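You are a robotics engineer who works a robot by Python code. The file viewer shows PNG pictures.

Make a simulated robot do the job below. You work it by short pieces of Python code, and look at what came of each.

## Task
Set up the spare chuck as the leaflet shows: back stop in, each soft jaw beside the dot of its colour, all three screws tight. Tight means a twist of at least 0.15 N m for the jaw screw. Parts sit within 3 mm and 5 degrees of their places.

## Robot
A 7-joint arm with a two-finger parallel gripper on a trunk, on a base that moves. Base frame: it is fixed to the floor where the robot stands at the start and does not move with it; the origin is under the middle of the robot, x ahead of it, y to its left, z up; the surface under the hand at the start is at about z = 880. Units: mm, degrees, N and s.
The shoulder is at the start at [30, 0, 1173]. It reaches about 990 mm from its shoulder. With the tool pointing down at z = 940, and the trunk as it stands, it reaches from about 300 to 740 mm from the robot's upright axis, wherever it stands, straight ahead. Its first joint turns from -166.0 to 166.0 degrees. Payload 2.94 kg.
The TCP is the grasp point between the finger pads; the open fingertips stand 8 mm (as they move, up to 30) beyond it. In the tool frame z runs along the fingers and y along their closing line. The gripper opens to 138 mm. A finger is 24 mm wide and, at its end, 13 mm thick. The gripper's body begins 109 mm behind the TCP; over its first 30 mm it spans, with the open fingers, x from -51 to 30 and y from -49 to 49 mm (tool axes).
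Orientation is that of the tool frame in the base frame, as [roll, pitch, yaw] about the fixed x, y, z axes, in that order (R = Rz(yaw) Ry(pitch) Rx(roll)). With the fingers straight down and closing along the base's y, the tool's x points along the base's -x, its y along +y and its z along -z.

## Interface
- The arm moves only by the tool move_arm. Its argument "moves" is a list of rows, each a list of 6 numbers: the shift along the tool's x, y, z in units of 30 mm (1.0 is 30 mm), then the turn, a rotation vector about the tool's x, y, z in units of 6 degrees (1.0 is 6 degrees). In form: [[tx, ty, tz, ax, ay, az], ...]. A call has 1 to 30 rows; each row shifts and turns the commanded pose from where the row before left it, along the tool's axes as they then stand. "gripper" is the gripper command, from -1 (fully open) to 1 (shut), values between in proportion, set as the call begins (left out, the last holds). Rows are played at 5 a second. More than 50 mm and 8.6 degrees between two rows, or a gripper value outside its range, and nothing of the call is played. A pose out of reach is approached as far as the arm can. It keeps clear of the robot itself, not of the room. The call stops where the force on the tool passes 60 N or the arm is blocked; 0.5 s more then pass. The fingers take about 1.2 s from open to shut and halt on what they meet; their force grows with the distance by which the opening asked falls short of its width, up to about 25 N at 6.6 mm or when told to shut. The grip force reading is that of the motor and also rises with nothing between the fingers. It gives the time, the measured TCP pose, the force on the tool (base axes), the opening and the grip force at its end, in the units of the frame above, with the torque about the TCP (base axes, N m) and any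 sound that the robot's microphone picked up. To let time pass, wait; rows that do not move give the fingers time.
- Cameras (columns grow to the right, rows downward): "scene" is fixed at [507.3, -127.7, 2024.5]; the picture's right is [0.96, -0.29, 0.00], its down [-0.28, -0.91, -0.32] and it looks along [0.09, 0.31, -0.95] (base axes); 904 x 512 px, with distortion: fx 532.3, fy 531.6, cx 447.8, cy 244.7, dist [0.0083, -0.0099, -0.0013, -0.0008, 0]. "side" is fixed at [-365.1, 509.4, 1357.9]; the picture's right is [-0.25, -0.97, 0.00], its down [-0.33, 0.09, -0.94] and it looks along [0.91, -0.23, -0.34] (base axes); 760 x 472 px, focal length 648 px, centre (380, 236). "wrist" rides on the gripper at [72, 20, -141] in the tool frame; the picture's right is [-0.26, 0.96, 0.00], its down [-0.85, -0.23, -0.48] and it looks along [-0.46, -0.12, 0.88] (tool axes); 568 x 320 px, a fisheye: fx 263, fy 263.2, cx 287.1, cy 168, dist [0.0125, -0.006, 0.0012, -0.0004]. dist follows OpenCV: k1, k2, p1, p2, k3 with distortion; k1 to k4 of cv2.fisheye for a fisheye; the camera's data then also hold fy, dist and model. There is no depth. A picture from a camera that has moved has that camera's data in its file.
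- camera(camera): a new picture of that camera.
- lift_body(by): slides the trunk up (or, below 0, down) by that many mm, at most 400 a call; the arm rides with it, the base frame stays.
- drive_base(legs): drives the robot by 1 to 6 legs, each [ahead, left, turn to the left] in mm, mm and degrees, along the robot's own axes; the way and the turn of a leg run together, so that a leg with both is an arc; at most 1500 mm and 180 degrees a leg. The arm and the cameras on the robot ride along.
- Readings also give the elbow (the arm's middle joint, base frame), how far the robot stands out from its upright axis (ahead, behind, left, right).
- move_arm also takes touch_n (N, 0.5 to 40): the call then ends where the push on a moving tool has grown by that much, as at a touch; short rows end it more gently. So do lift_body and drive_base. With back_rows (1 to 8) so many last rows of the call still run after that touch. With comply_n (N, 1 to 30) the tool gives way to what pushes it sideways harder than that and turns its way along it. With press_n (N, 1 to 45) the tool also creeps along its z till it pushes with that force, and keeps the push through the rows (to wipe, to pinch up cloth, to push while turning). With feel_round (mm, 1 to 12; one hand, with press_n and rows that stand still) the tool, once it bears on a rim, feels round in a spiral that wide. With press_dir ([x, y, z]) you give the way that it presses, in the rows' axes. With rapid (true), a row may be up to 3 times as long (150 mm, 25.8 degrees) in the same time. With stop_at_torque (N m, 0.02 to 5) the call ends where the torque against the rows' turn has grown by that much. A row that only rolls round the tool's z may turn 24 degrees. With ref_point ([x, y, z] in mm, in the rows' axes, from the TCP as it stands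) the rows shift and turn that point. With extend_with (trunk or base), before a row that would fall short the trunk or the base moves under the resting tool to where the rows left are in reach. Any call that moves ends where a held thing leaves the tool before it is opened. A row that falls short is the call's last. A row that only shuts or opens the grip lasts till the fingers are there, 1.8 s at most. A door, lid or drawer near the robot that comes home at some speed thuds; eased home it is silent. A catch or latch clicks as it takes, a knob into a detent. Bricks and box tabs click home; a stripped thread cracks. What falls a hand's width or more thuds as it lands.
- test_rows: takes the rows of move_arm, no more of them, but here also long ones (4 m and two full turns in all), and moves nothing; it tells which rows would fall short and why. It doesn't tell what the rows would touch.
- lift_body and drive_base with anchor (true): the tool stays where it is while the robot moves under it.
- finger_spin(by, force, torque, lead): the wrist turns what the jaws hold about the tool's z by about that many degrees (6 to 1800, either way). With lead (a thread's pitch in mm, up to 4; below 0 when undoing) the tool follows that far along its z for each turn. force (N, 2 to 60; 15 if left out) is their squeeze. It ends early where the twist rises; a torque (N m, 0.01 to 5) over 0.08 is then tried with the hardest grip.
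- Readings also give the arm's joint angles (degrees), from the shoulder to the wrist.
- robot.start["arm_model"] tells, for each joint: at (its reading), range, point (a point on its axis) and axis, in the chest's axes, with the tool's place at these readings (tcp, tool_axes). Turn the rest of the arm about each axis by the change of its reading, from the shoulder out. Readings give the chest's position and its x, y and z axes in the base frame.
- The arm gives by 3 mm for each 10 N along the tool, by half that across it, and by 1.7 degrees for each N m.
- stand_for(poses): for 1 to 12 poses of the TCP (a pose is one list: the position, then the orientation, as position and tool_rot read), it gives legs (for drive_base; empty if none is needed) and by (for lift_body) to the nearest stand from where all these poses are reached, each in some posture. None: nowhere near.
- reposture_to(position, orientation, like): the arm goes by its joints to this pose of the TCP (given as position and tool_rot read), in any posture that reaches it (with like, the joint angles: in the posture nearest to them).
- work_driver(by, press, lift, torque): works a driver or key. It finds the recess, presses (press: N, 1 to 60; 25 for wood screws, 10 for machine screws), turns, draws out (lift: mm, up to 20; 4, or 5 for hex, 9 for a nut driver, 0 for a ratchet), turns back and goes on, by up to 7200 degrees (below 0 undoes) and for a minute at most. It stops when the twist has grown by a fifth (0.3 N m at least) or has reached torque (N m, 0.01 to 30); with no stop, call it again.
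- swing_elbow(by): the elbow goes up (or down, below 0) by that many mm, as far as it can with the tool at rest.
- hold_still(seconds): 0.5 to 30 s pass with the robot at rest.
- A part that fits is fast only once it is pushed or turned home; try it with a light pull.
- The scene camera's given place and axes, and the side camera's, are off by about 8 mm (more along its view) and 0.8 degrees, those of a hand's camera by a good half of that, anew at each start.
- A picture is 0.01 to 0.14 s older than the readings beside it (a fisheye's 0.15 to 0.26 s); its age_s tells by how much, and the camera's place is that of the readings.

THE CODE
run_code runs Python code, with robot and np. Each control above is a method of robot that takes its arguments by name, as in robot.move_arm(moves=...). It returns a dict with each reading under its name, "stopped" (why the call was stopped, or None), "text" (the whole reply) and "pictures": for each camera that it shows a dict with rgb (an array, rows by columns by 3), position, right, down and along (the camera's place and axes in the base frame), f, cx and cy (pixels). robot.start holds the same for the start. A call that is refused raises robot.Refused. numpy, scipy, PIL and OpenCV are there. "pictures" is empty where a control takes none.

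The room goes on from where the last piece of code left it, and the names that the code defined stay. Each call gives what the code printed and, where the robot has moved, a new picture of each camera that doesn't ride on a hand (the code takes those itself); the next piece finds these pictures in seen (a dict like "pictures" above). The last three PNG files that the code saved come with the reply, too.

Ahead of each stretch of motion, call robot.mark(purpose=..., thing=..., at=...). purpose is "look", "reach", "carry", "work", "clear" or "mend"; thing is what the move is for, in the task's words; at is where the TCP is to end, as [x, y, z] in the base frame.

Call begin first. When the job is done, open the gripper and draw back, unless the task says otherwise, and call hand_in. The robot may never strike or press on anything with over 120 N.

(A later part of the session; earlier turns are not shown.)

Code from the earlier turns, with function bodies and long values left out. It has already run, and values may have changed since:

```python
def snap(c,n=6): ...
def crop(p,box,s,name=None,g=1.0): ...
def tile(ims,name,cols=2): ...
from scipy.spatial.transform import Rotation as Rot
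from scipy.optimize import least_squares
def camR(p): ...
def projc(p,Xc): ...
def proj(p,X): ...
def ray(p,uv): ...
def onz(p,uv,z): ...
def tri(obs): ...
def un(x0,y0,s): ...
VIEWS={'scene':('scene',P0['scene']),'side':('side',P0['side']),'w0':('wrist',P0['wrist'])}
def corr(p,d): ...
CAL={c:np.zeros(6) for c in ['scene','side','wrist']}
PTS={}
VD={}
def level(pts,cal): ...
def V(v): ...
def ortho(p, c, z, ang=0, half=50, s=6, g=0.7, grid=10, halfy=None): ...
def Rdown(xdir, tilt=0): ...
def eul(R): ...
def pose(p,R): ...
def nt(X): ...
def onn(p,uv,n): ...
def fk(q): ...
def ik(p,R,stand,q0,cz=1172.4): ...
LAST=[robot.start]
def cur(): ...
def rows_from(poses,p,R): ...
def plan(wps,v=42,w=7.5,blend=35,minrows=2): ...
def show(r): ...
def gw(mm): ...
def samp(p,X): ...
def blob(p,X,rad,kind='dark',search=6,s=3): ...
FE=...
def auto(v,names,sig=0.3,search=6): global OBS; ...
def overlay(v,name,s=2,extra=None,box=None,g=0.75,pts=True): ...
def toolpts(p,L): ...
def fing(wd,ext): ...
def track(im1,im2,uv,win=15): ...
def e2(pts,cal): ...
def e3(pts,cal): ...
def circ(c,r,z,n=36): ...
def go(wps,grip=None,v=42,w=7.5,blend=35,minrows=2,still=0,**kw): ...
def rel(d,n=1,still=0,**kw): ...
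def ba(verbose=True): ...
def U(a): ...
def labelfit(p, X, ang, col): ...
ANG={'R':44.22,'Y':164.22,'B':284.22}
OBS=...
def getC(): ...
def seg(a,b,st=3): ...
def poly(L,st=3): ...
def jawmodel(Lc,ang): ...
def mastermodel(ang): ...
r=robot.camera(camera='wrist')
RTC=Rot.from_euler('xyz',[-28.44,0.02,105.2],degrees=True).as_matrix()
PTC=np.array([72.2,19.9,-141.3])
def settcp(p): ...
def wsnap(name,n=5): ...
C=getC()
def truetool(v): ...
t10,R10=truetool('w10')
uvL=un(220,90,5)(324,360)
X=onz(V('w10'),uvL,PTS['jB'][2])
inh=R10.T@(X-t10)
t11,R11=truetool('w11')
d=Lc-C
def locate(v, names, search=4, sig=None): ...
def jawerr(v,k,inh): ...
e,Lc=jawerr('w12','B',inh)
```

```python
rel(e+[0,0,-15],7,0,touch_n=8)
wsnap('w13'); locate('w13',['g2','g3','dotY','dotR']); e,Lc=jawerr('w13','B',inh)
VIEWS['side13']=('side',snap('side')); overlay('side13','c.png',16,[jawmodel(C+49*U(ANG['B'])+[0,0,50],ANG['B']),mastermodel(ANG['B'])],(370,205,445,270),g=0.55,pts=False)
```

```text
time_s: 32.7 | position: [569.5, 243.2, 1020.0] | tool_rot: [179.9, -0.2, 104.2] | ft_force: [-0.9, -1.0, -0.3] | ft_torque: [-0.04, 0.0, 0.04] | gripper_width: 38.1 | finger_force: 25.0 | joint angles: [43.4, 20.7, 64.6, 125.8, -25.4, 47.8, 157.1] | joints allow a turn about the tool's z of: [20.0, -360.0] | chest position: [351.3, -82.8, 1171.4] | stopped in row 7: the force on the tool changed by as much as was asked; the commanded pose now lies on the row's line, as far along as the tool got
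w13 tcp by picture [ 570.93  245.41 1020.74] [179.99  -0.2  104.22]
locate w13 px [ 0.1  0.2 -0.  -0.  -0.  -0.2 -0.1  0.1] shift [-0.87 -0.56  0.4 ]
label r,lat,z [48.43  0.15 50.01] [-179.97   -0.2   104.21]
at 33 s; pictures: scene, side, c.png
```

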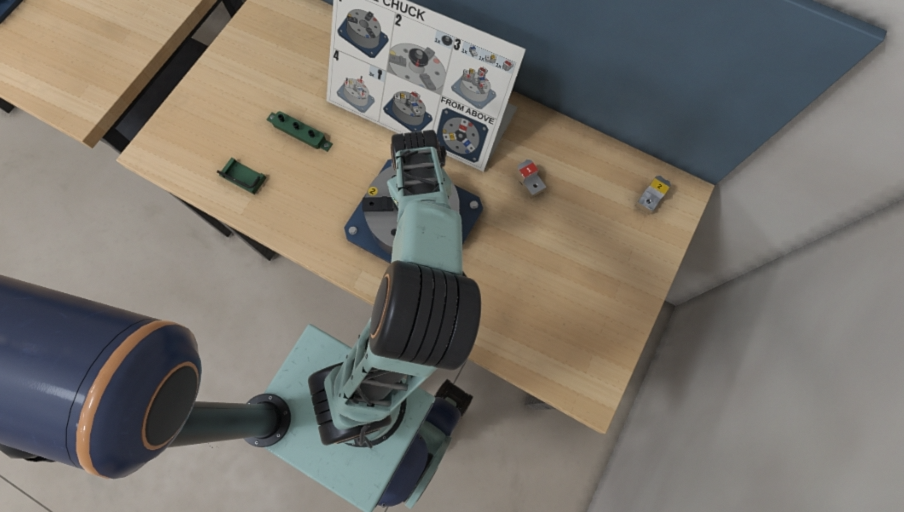

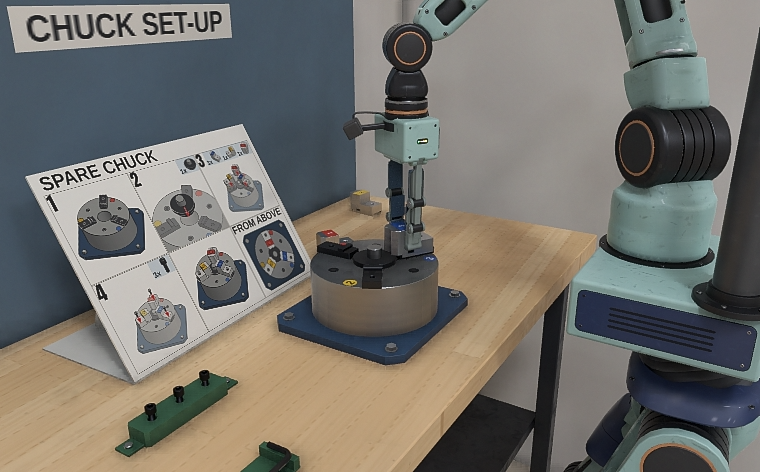

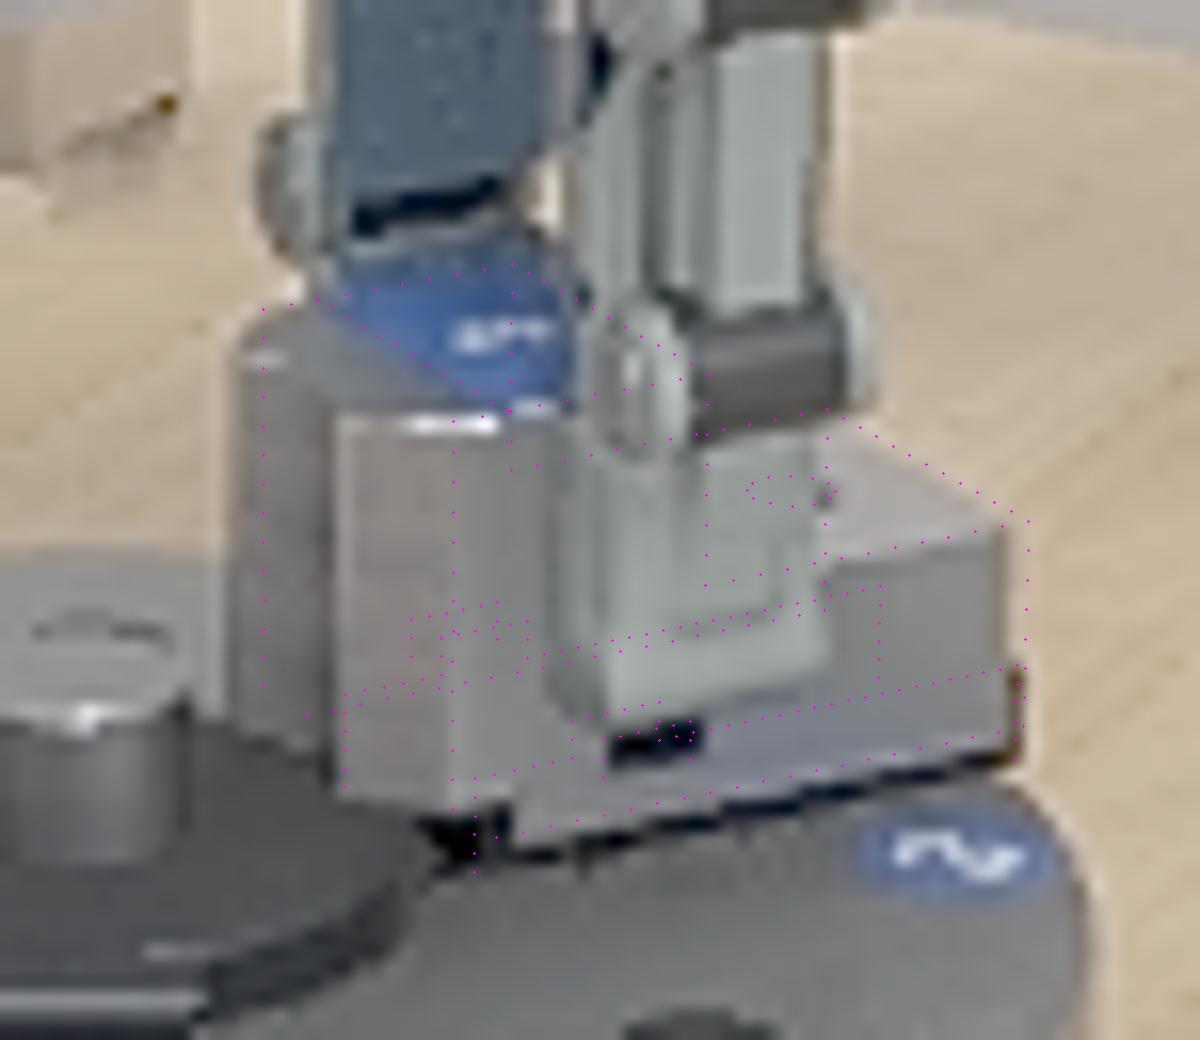

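```python
LY=labelfit(V('scene'),PTS['jY'],217.6,'Y'); print(LY)
aY=217.6; gY=PTS['jY']+8*U(aY)+[0,0,-1.5]
robot.mark(purpose='clear',thing='blue soft jaw',at=[570,244,1020])
show(robot.move_arm(moves=[[0.]*6],gripper=gw(62)))
p0,_=cur(); RY=Rdown(aY,20)
wps=[(p0+[0,0,62],None),(gY-RY[:,2]*105+[-30,10,0],Rdown(aY-6,18)),(gY-RY[:,2]*55,RY)]
t=robot.test_rows(moves=plan(wps))['text']; print(t)
if t.startswith('every'):
    robot.mark(purpose='reach',thing='yellow soft jaw',at=[float(x) for x in gY])
    go(wps,blend=25,still=2)
    wsnap('w14'); overlay('w14','a.png',2)
    LY=labelfit(V('w14'),PTS['jY'],217.6,'Y'); print(LY)
    tile([ortho(V('w14'),LY[0],LY[0][2]-dz,aY,60,8,0.8,10,28) for dz in (0,22)],'b.png',1)
```

```text
(array([1095.9 ,  200.04,  926.45]), np.float64(216.64295675484905), array([20.88, 37.79]))
time_s: 33.5 | position: [569.6, 243.2, 1020.0] | tool_rot: [179.9, -0.2, 104.2] | ft_force: [-0.2, 0.1, 1.0] | mean force: [-0.08, -0.13, 0.17] | ft_torque: [-0.02, 0.0, 0.01] | gripper_width: 61.4 | finger_force: 0.0 | joint angles: [43.4, 20.7, 64.6, 125.8, -25.4, 47.8, 157.1] | joints allow a turn about the tool's z of: [20.0, -360.0] | chest position: [351.3, -82.8, 1171.5]
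every row is in reach
time_s: 38.0 | position: [1076.0, 183.8, 976.3] | tool_rot: [-180.0, 19.5, -142.5] | ft_force: [-0.1, -0.2, -0.2] | mean force: [0.4, 0.19, -0.06] | ft_torque: [0.0, -0.02, 0.03] | gripper_width: 61.4 | finger_force: 0.1 | joint angles: [51.7, 72.6, 65.9, 55.0, -63.2, 62.0, 4.4] | joints allow a turn about the tool's z of: [210.0, -180.0] | chest position: [350.7, -83.4, 1172.8]
w14 tcp by picture [1074.96  182.87  976.49] [ 179.93   19.5  -142.64]
(array([1095.15,  199.23,  926.45]), np.float64(216.87476639996746), array([21.01, 37.11]))
at 38 s; pictures: scene, side, a.png, b.png
```

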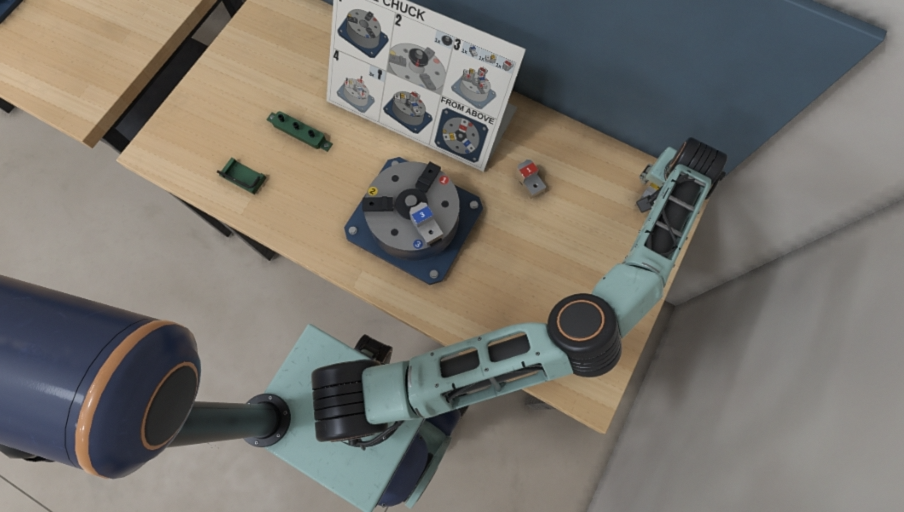

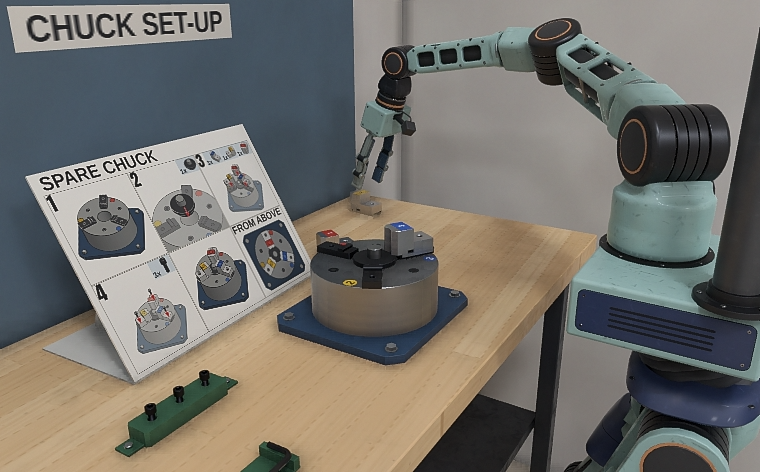

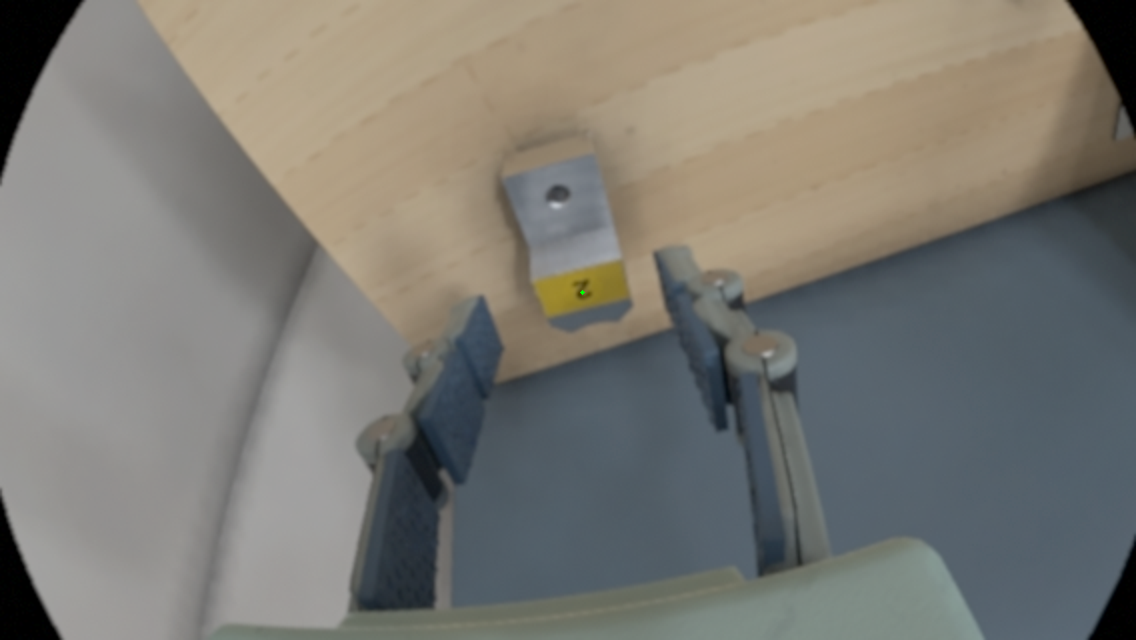

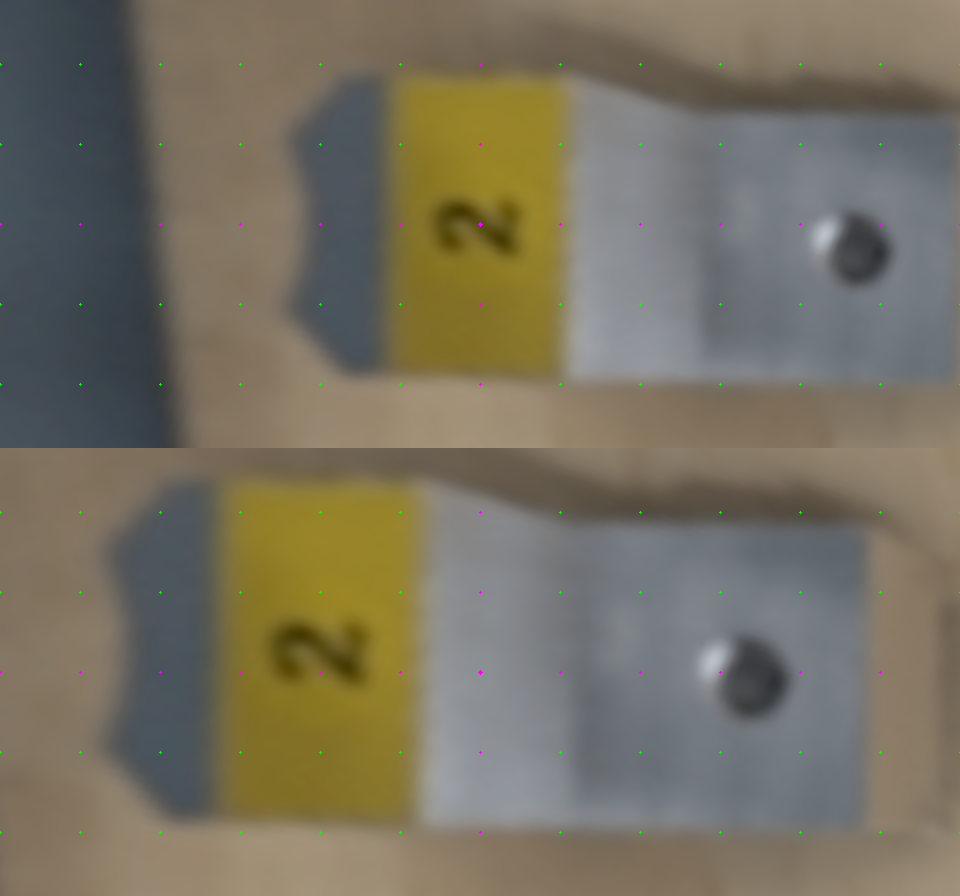

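```python
def usepic(v):
    p=VIEWS[v][1]; LAST[0]=dict(LAST[0],position=list(p['tcp']),tool_rot=list(eul(p['R'])))
OBS+=[('w14','jY',proj(V('w14'),LY[0])[0],0.3)]
usepic('w14')
aY=216.8; gY=LY[0]+8*U(aY)+[0,0,-1.5]; RY=Rdown(aY,20)
go([(gY,RY)],v=15,still=1)
wsnap('w15'); L=labelfit(V('w15'),LY[0],aY,'Y'); print(L)
d=L[0]+8*U(aY)-VIEWS['w15'][1]['tcp']; d[2]=0; print(d)
if np.linalg.norm(d)<4:
    rel(d,1,3,gripper=1)
    p=wsnap('w16'); L=labelfit(V('w16'),LY[0],aY,'Y'); inhY=p['R'].T@(L[0]-p['tcp']); print(L,inhY)
    tile([ortho(V('w16'),L[0],L[0][2]-dz,aY,60,8,0.8,10,28) for dz in (0,22)],'b.png',1)
```

```text
time_s: 39.5 | position: [1089.9, 193.6, 924.7] | tool_rot: [-180.0, 20.3, -143.0] | ft_force: [0.1, -0.2, 0.1] | ft_torque: [-0.01, 0.01, 0.03] | gripper_width: 61.4 | finger_force: 0.1 | joint angles: [48.5, 78.4, 65.0, 49.6, -65.9, 59.1, 3.7] | joints allow a turn about the tool's z of: [180.0, -170.0] | chest position: [350.8, -83.8, 1172.5]
w15 tcp by picture [1090.42  194.49  924.55] [ 179.99   20.17 -143.24]
(array([1094.59,  198.99,  926.45]), np.float64(216.63526399140488), array([21.1 , 36.57]))
[-2.23 -0.29  0.  ]
time_s: 40.4 | position: [1086.6, 194.2, 924.7] | tool_rot: [-180.0, 20.3, -143.2] | ft_force: [0.1, -0.5, -0.4] | mean force: [-0.23, -0.16, -0.02] | ft_torque: [0.02, -0.04, 0.04] | gripper_width: 38.0 | finger_force: 24.5 | joint angles: [49.0, 78.0, 64.8, 51.1, -66.0, 58.7, 4.5] | joints allow a turn about the tool's z of: [200.0, -170.0] | chest position: [350.8, -83.8, 1172.5]
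w16 tcp by picture [1088.01  194.69  924.44] [ 179.92   20.17 -143.32]
(array([1094.93,  200.11,  926.45]), np.float64(217.59602390918047), array([20.7 , 35.21])) [-8.94  0.21  1.14]
at 40 s; pictures: scene, side, b.png
```

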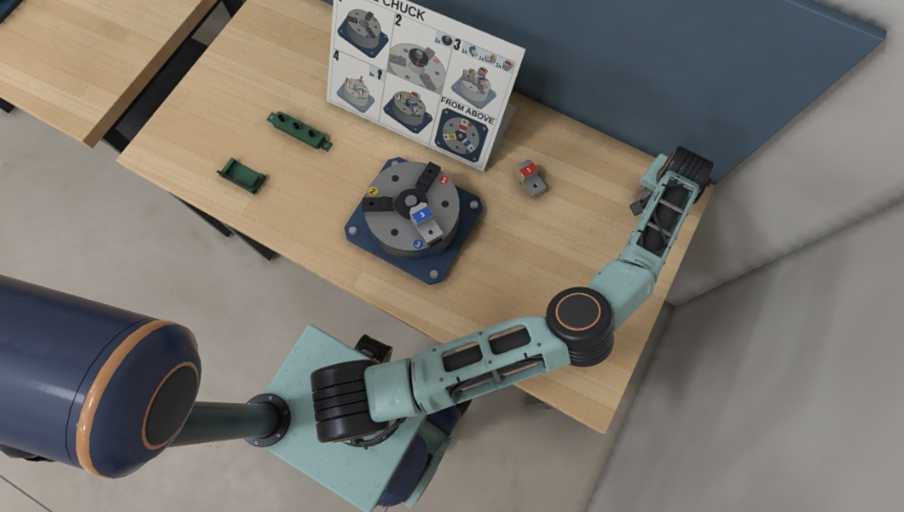

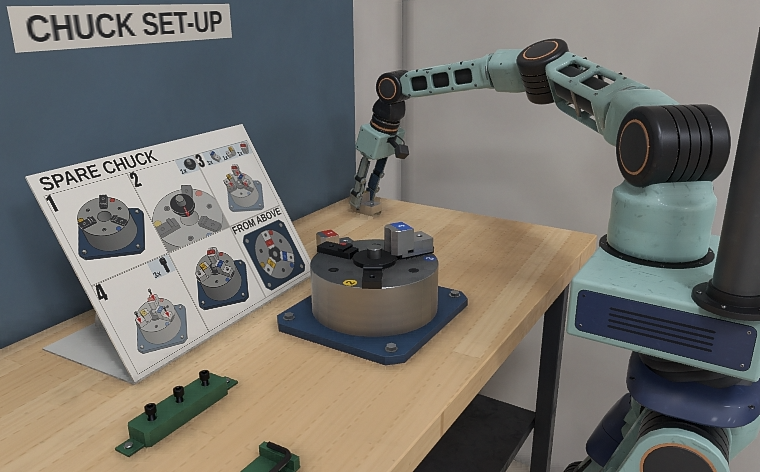

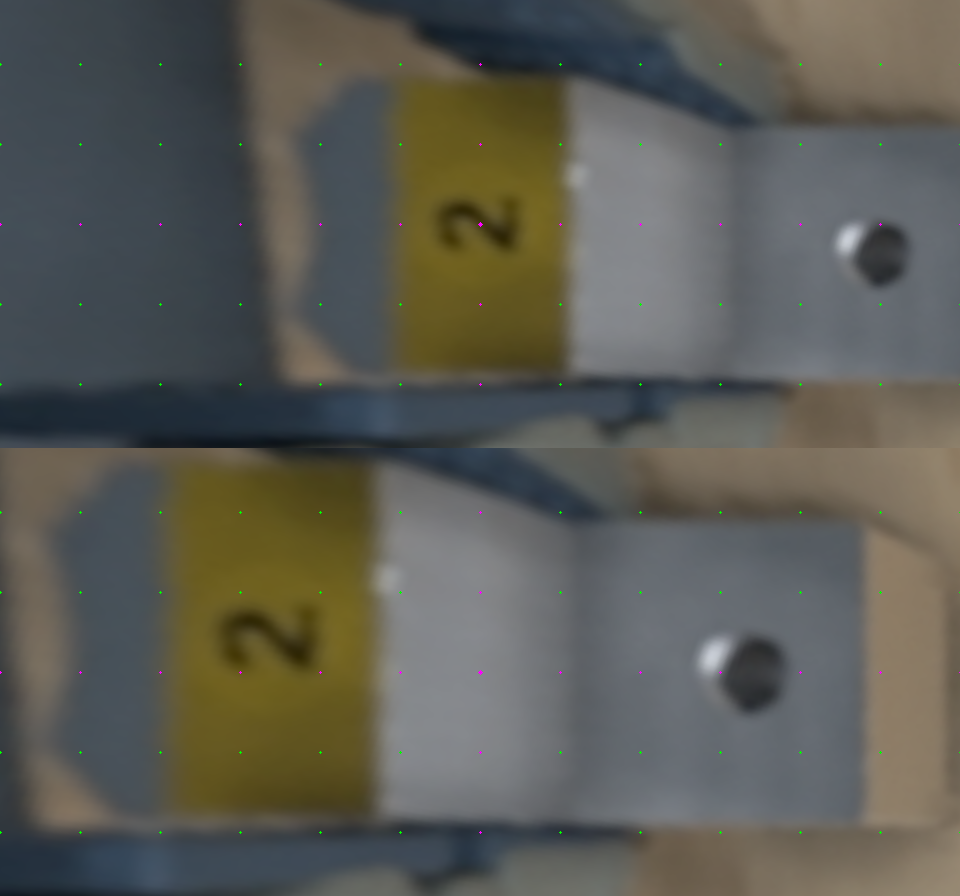

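```python
usepic('w16'); p0,R0=cur()
RYp=Rot.from_euler('z',ANG['Y']-216.7,degrees=True).as_matrix()@R0
tY=C+48.6*U(ANG['Y'])+[0,0,50]-RYp@inhY
robot.mark(purpose='carry',thing='yellow soft jaw',at=[float(x) for x in tY])
wps=[(p0+[-8,-4,60],None),([760,255,1095],Rdown(190,20.2)),(np.r_[tY[:2],1090],RYp),(tY+[0,0,16],RYp)]
t=robot.test_rows(moves=plan(wps))['text']; print(t)
if t.startswith('every'):
    go(wps,still=3)
    wsnap('w17'); overlay('w17','a.png',2)
    tile([crop(VIEWS[v][1],(220,90,350,220),5) for v in ('w16','w17')],'b.png')
```

```text
every row is in reach
time_s: 44.9 | position: [500.8, 311.3, 1035.0] | tool_rot: [179.7, 20.3, 164.4] | ft_force: [-0.3, 0.1, -2.1] | mean force: [0.22, 0.09, -2.59] | ft_torque: [0.02, 0.02, -0.01] | gripper_width: 38.0 | finger_force: 25.4 | joint angles: [12.3, 29.0, 64.3, 119.2, -50.3, 66.7, 139.0] | joints allow a turn about the tool's z of: [40.0, -330.0] | chest position: [349.8, -83.6, 1172.8]
w17 tcp by picture [ 500.28  312.96 1035.92] [179.91  20.26 164.51]
at 45 s; pictures: scene, side, a.png, b.png
```

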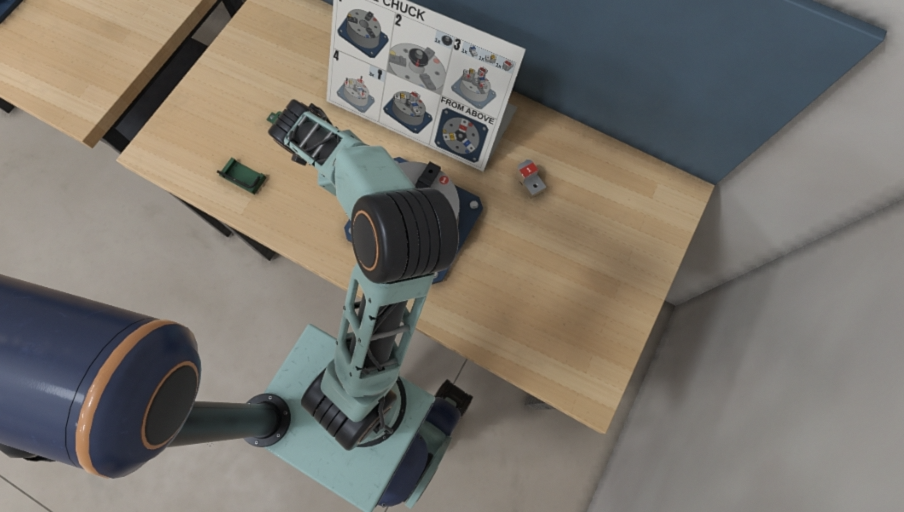

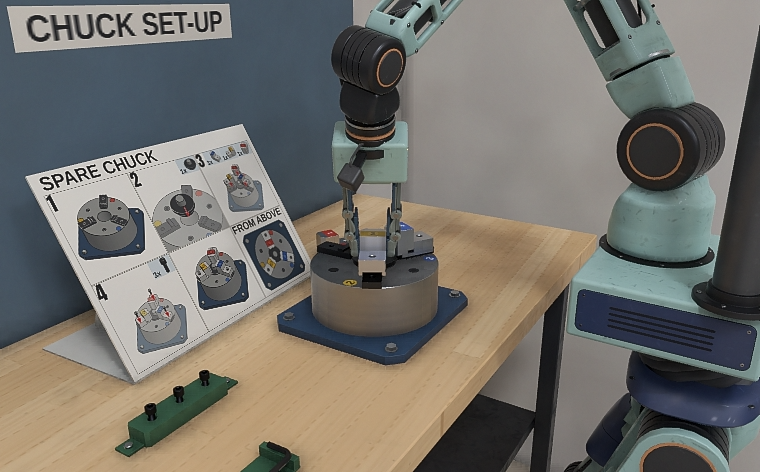

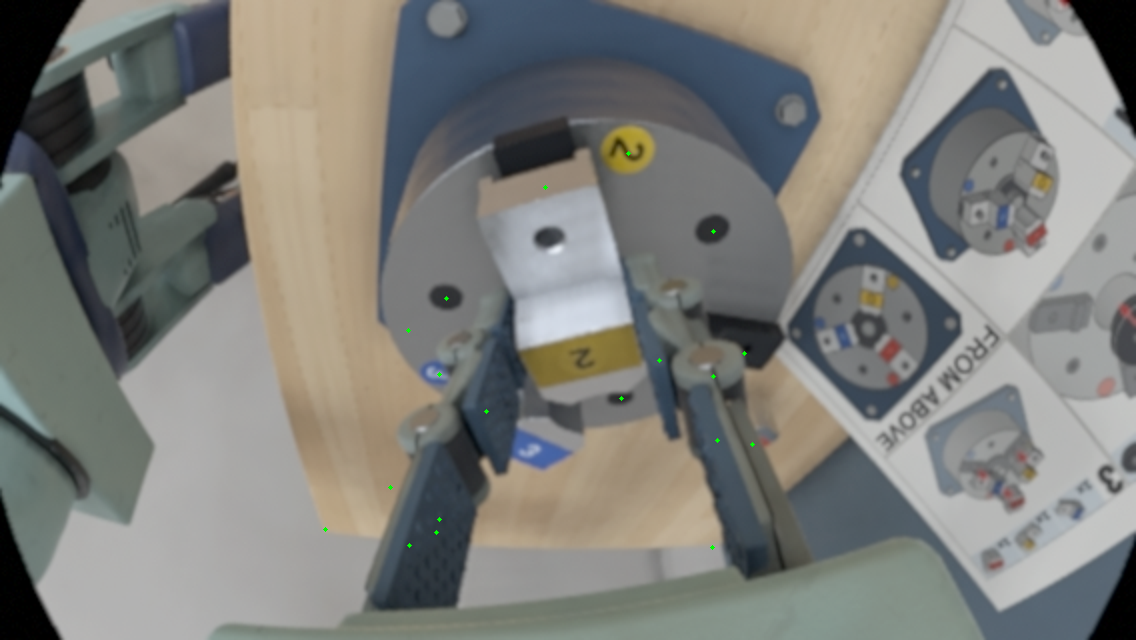

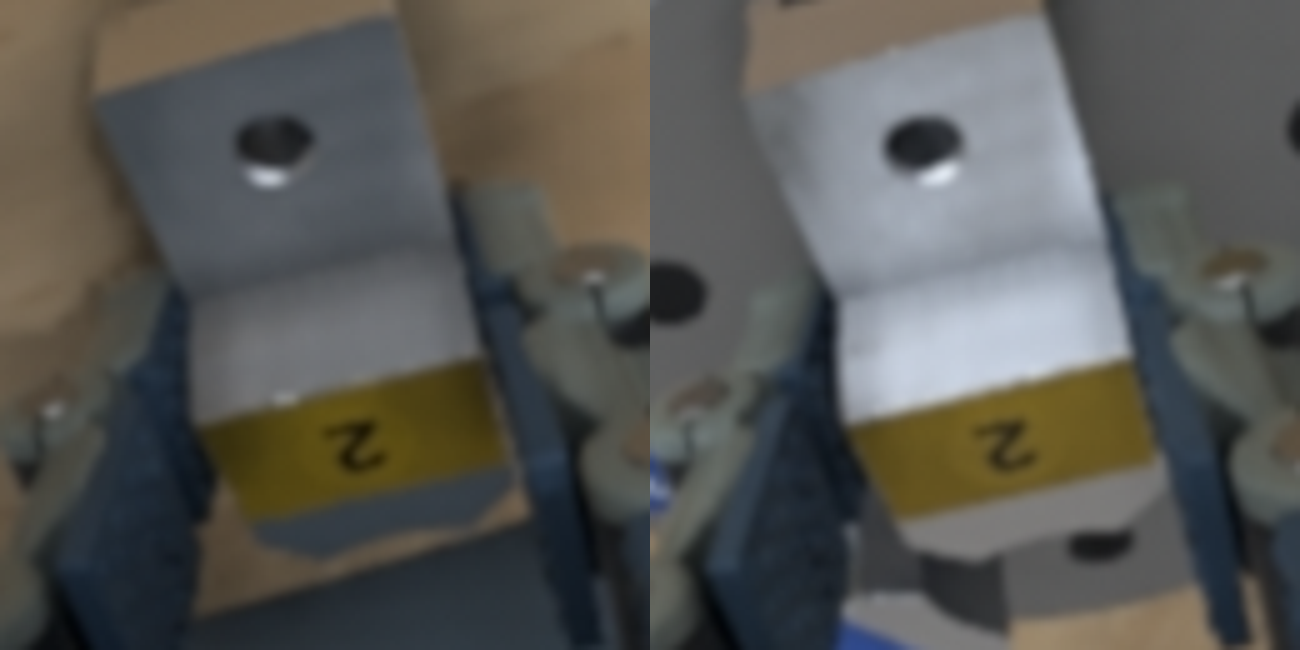

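```python
def jawerr(v,k,inh):
    t,R=truetool(v); Lc=t+R@inh; d=Lc-C; print('label r,lat,z',np.array([d@U(ANG[k]),d@U(ANG[k]+90),d[2]]),eul(R))
    e=C+48.7*U(ANG[k])-Lc; e[2]=0; return e,Lc
o17=locate('w17',['g1','g2','dotY']); e,Lc=jawerr('w17','Y',inhY)
usepic('w17'); p0,_=cur()
go([(p0+e+[0,0,-(Lc[2]-C[2]-61)],RYp)],still=2)
wsnap('w18'); locate('w18',['g1','g2','dotY']); e,Lc=jawerr('w18','Y',inhY)
VIEWS['side18']=('side',snap('side')); overlay('side18','c.png',14,[jawmodel(Lc,ANG['Y']),mastermodel(ANG['Y'])],(340,220,410,295),g=0.55,pts=False)
overlay('w18','a.png',6,[jawmodel(Lc,ANG['Y']),mastermodel(ANG['Y'])],(200,40,380,220),g=0.55,pts=False)
```

```text
locate w17 px [ 0.   0.  -0.  -0.2 -0.   0.2] shift [ 0.68 -0.29  0.19]
label r,lat,z [48.94  0.31 64.81] [179.87  20.26 164.45]
time_s: 45.8 | position: [500.0, 312.4, 1032.1] | tool_rot: [179.9, 20.3, 164.0] | ft_force: [0.7, 0.4, -1.8] | mean force: [0.2, 0.32, -2.33] | ft_torque: [0.02, 0.0, -0.01] | gripper_width: 38.0 | finger_force: 24.7 | joint angles: [11.8, 29.4, 63.7, 119.1, -50.5, 66.6, 139.6] | joints allow a turn about the tool's z of: [40.0, -330.0] | chest position: [349.7, -83.7, 1172.8]
w18 tcp by picture [ 501.48  312.17 1031.64] [179.76  20.25 163.84]
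locate w18 px [ 0.2 -0.1 -0.1  0.  -0.   0.1] shift [0.57 0.51 0.73]
label r,lat,z [47.89  0.1  61.06] [179.76  20.25 163.85]
at 46 s; pictures: scene, side, c.png, a.png
```

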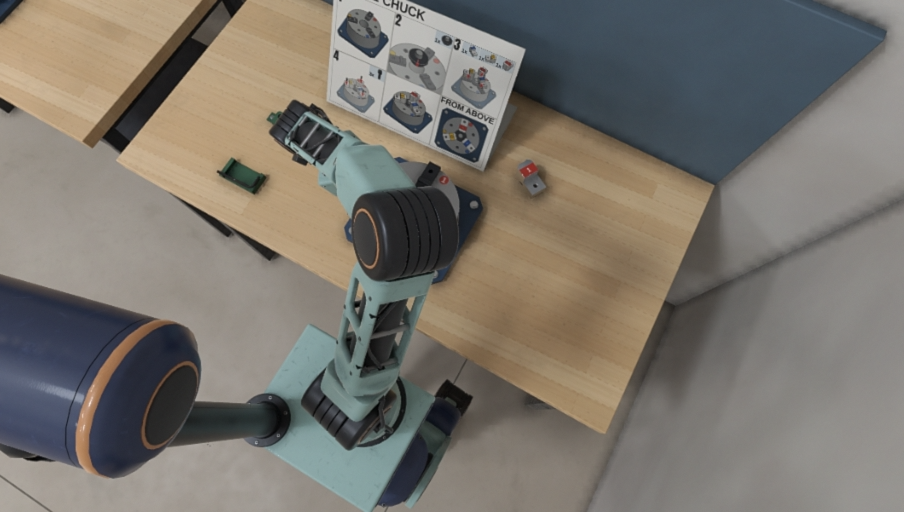

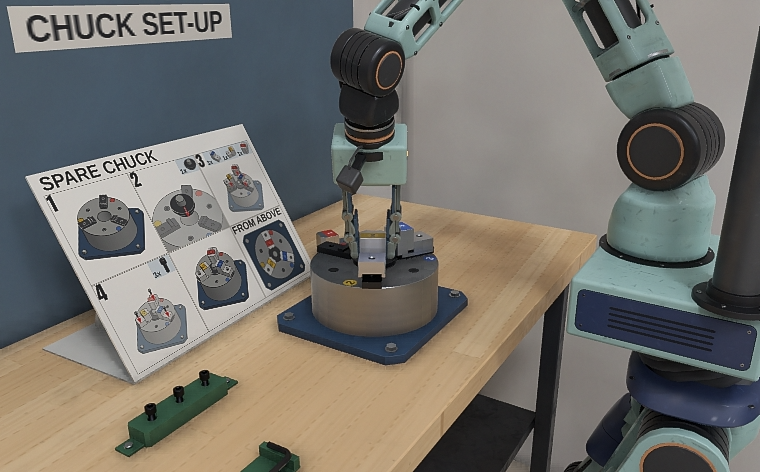

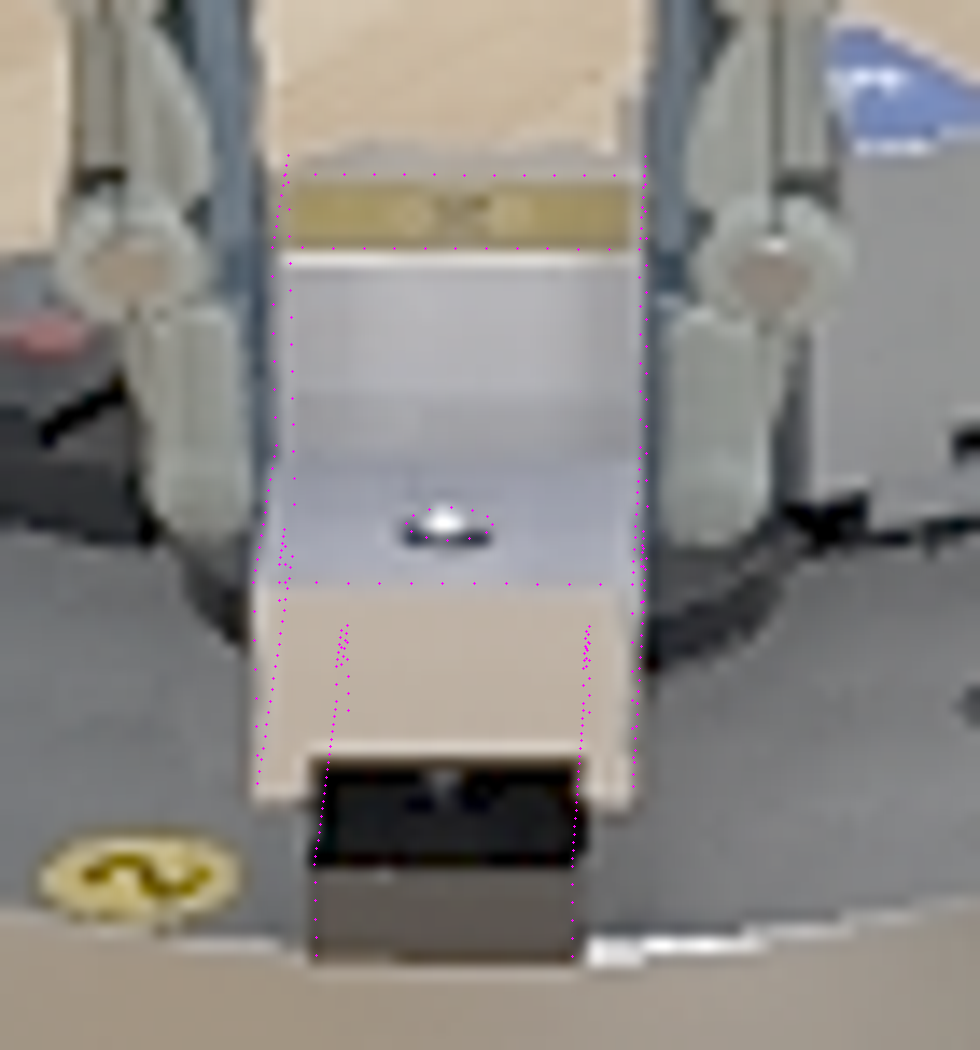

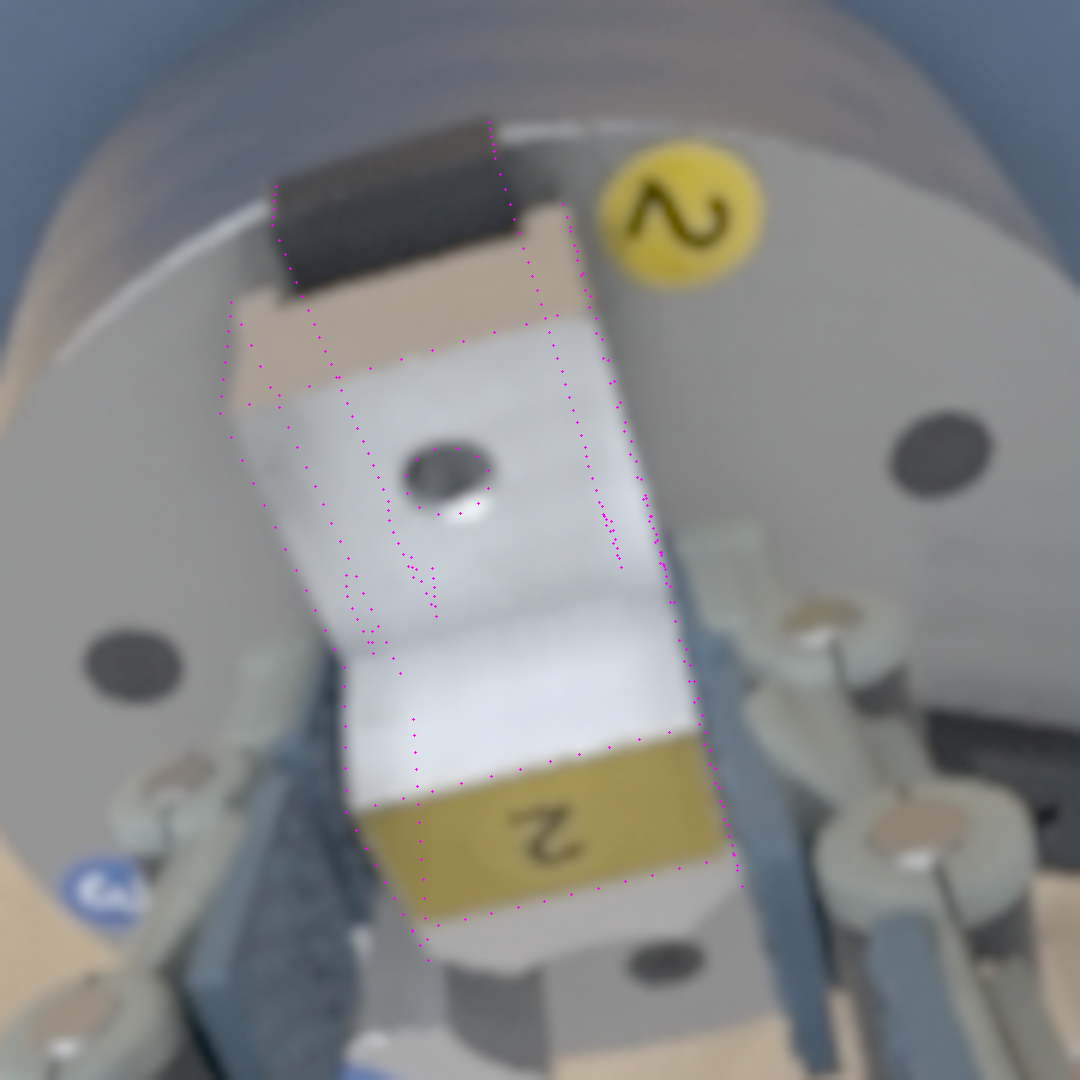

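```python
usepic('w18'); p0,_=cur(); e2=e+0.3*U(ANG['Y'])
go([(p0+e2+[0,0,-3],RYp),(p0+e2+[0,0,-16],RYp)],v=2.3,blend=1,touch_n=8)
wsnap('w19'); locate('w19',['g1','g2','dotY']); e,Lc=jawerr('w19','Y',inhY)
Lt=C+48.7*U(ANG['Y'])+[0,0,50]
VIEWS['side19']=('side',snap('side')); overlay('side19','c.png',14,[jawmodel(Lt,ANG['Y']),mastermodel(ANG['Y'])],(340,220,410,295),g=0.55,pts=False)
overlay('w19','a.png',6,[jawmodel(Lt,ANG['Y']),mastermodel(ANG['Y'])],(200,40,380,220),g=0.55,pts=False)
```

```text
time_s: 47.6 | position: [499.4, 312.2, 1026.8] | tool_rot: [179.8, 20.3, 164.1] | ft_force: [-0.3, 0.8, -3.3] | ft_torque: [0.03, 0.01, 0.0] | gripper_width: 38.0 | finger_force: 25.2 | joint angles: [10.9, 29.8, 62.9, 119.5, -51.2, 65.9, 140.3] | joints allow a turn about the tool's z of: [40.0, -330.0] | chest position: [349.8, -83.6, 1172.7] | stopped in row 6: the force on the tool changed by as much as was asked; the commanded pose now lies on the row's line, as far along as the tool got
w19 tcp by picture [ 499.55  313.6  1027.21] [179.77  20.33 164.09]
locate w19 px [ 0.1 -0.1  0.1 -0.1 -0.2  0.1] shift [ 0.02 -0.67 -0.26]
label r,lat,z [50.34  0.49 55.66] [179.76  20.33 164.12]
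at 48 s; pictures: scene, side, c.png, a.png
```

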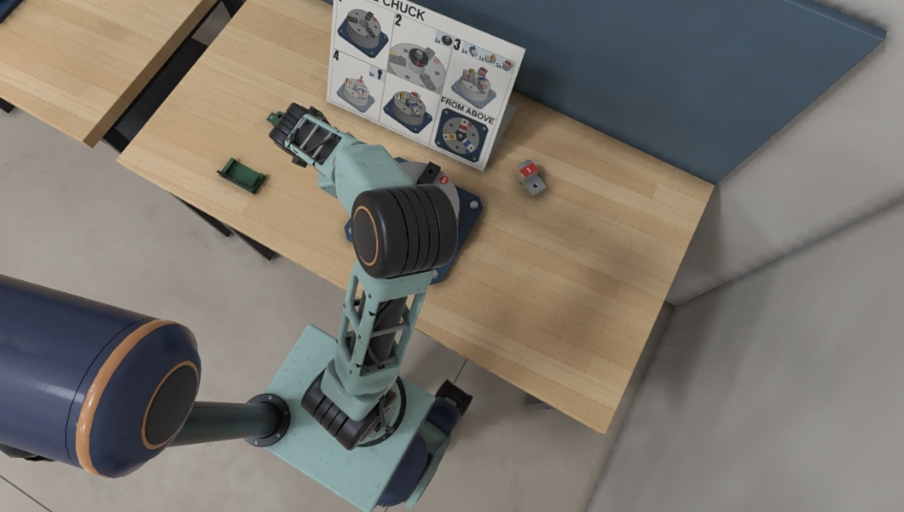

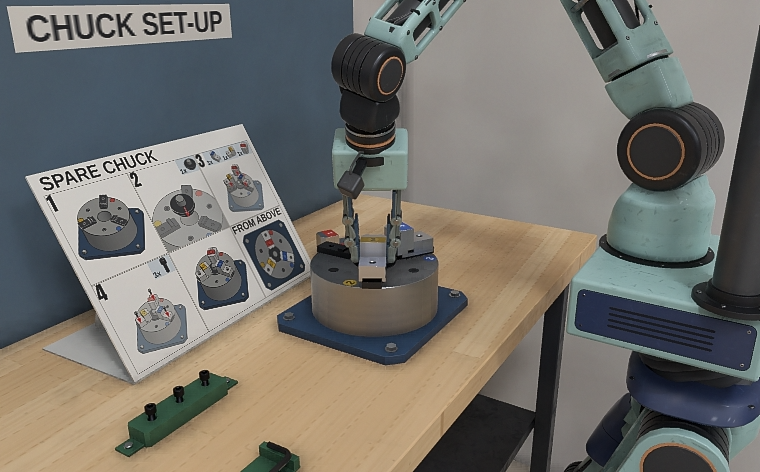

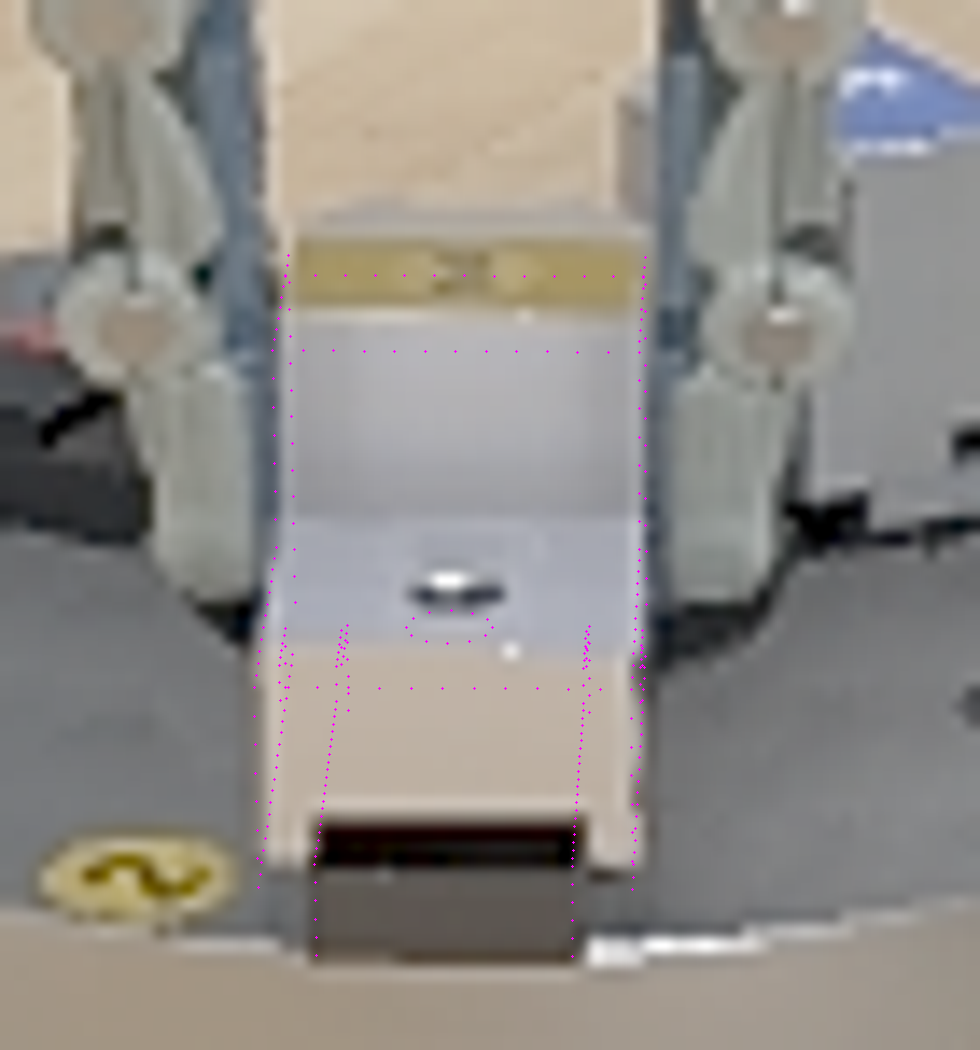

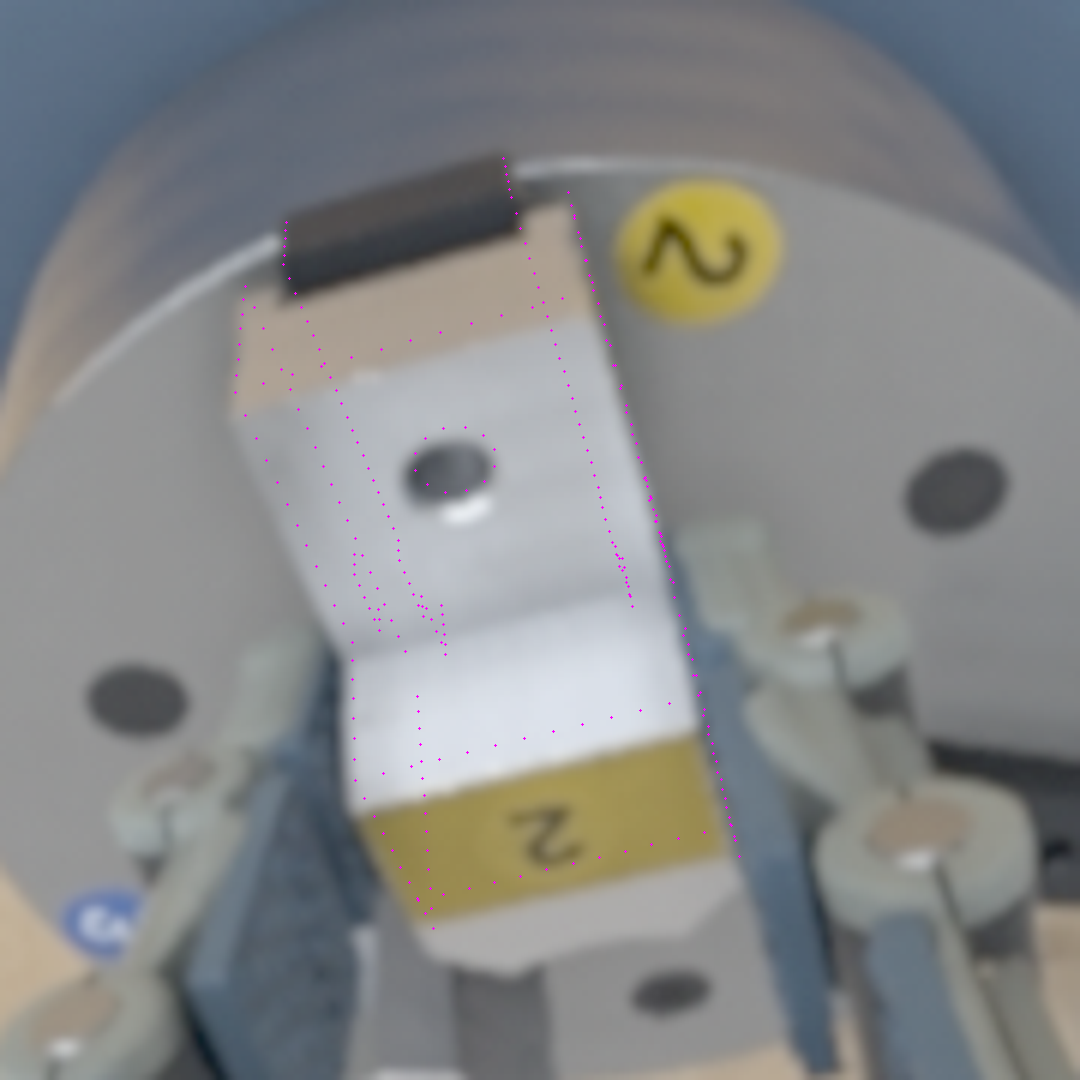

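```python
usepic('w19'); p0,R0=cur()
rows=rows_from([(p0+e,R0)]+[(p0+e+[0,0,-z],R0) for z in (1,3,5,7,9,11)],p0,R0)
show(robot.move_arm(moves=rows,touch_n=8))
wsnap('w20'); locate('w20',['g1','g2','dotY']); e,Lc=jawerr('w20','Y',inhY)
VIEWS['side20']=('side',snap('side')); overlay('side20','c.png',12,[jawmodel(Lt,ANG['Y']),mastermodel(ANG['Y'])],(340,220,410,295),g=0.55,pts=False)
```

```text
time_s: 49.3 | position: [499.8, 313.3, 1021.6] | tool_rot: [-179.9, 20.3, 164.2] | ft_force: [0.3, -0.2, 0.5] | ft_torque: [-0.01, -0.02, -0.02] | gripper_width: 38.0 | finger_force: 25.3 | joint angles: [10.1, 30.3, 62.1, 119.4, -51.5, 65.8, 140.5] | joints allow a turn about the tool's z of: [40.0, -330.0] | chest position: [349.7, -83.8, 1172.7] | stopped in row 6: the force on the tool changed by as much as was asked; the commanded pose now lies on the row's line, as far along as the tool got
w20 tcp by picture [ 499.89  314.26 1021.81] [-179.84   20.31  164.29]
locate w20 px [ 0.1 -0.   0.1 -0.  -0.2  0.1] shift [ 0.65 -1.07  0.58]
label r,lat,z [49.48 -0.04 51.09] [-179.84   20.32  164.32]
at 49 s; pictures: scene, side, c.png
```

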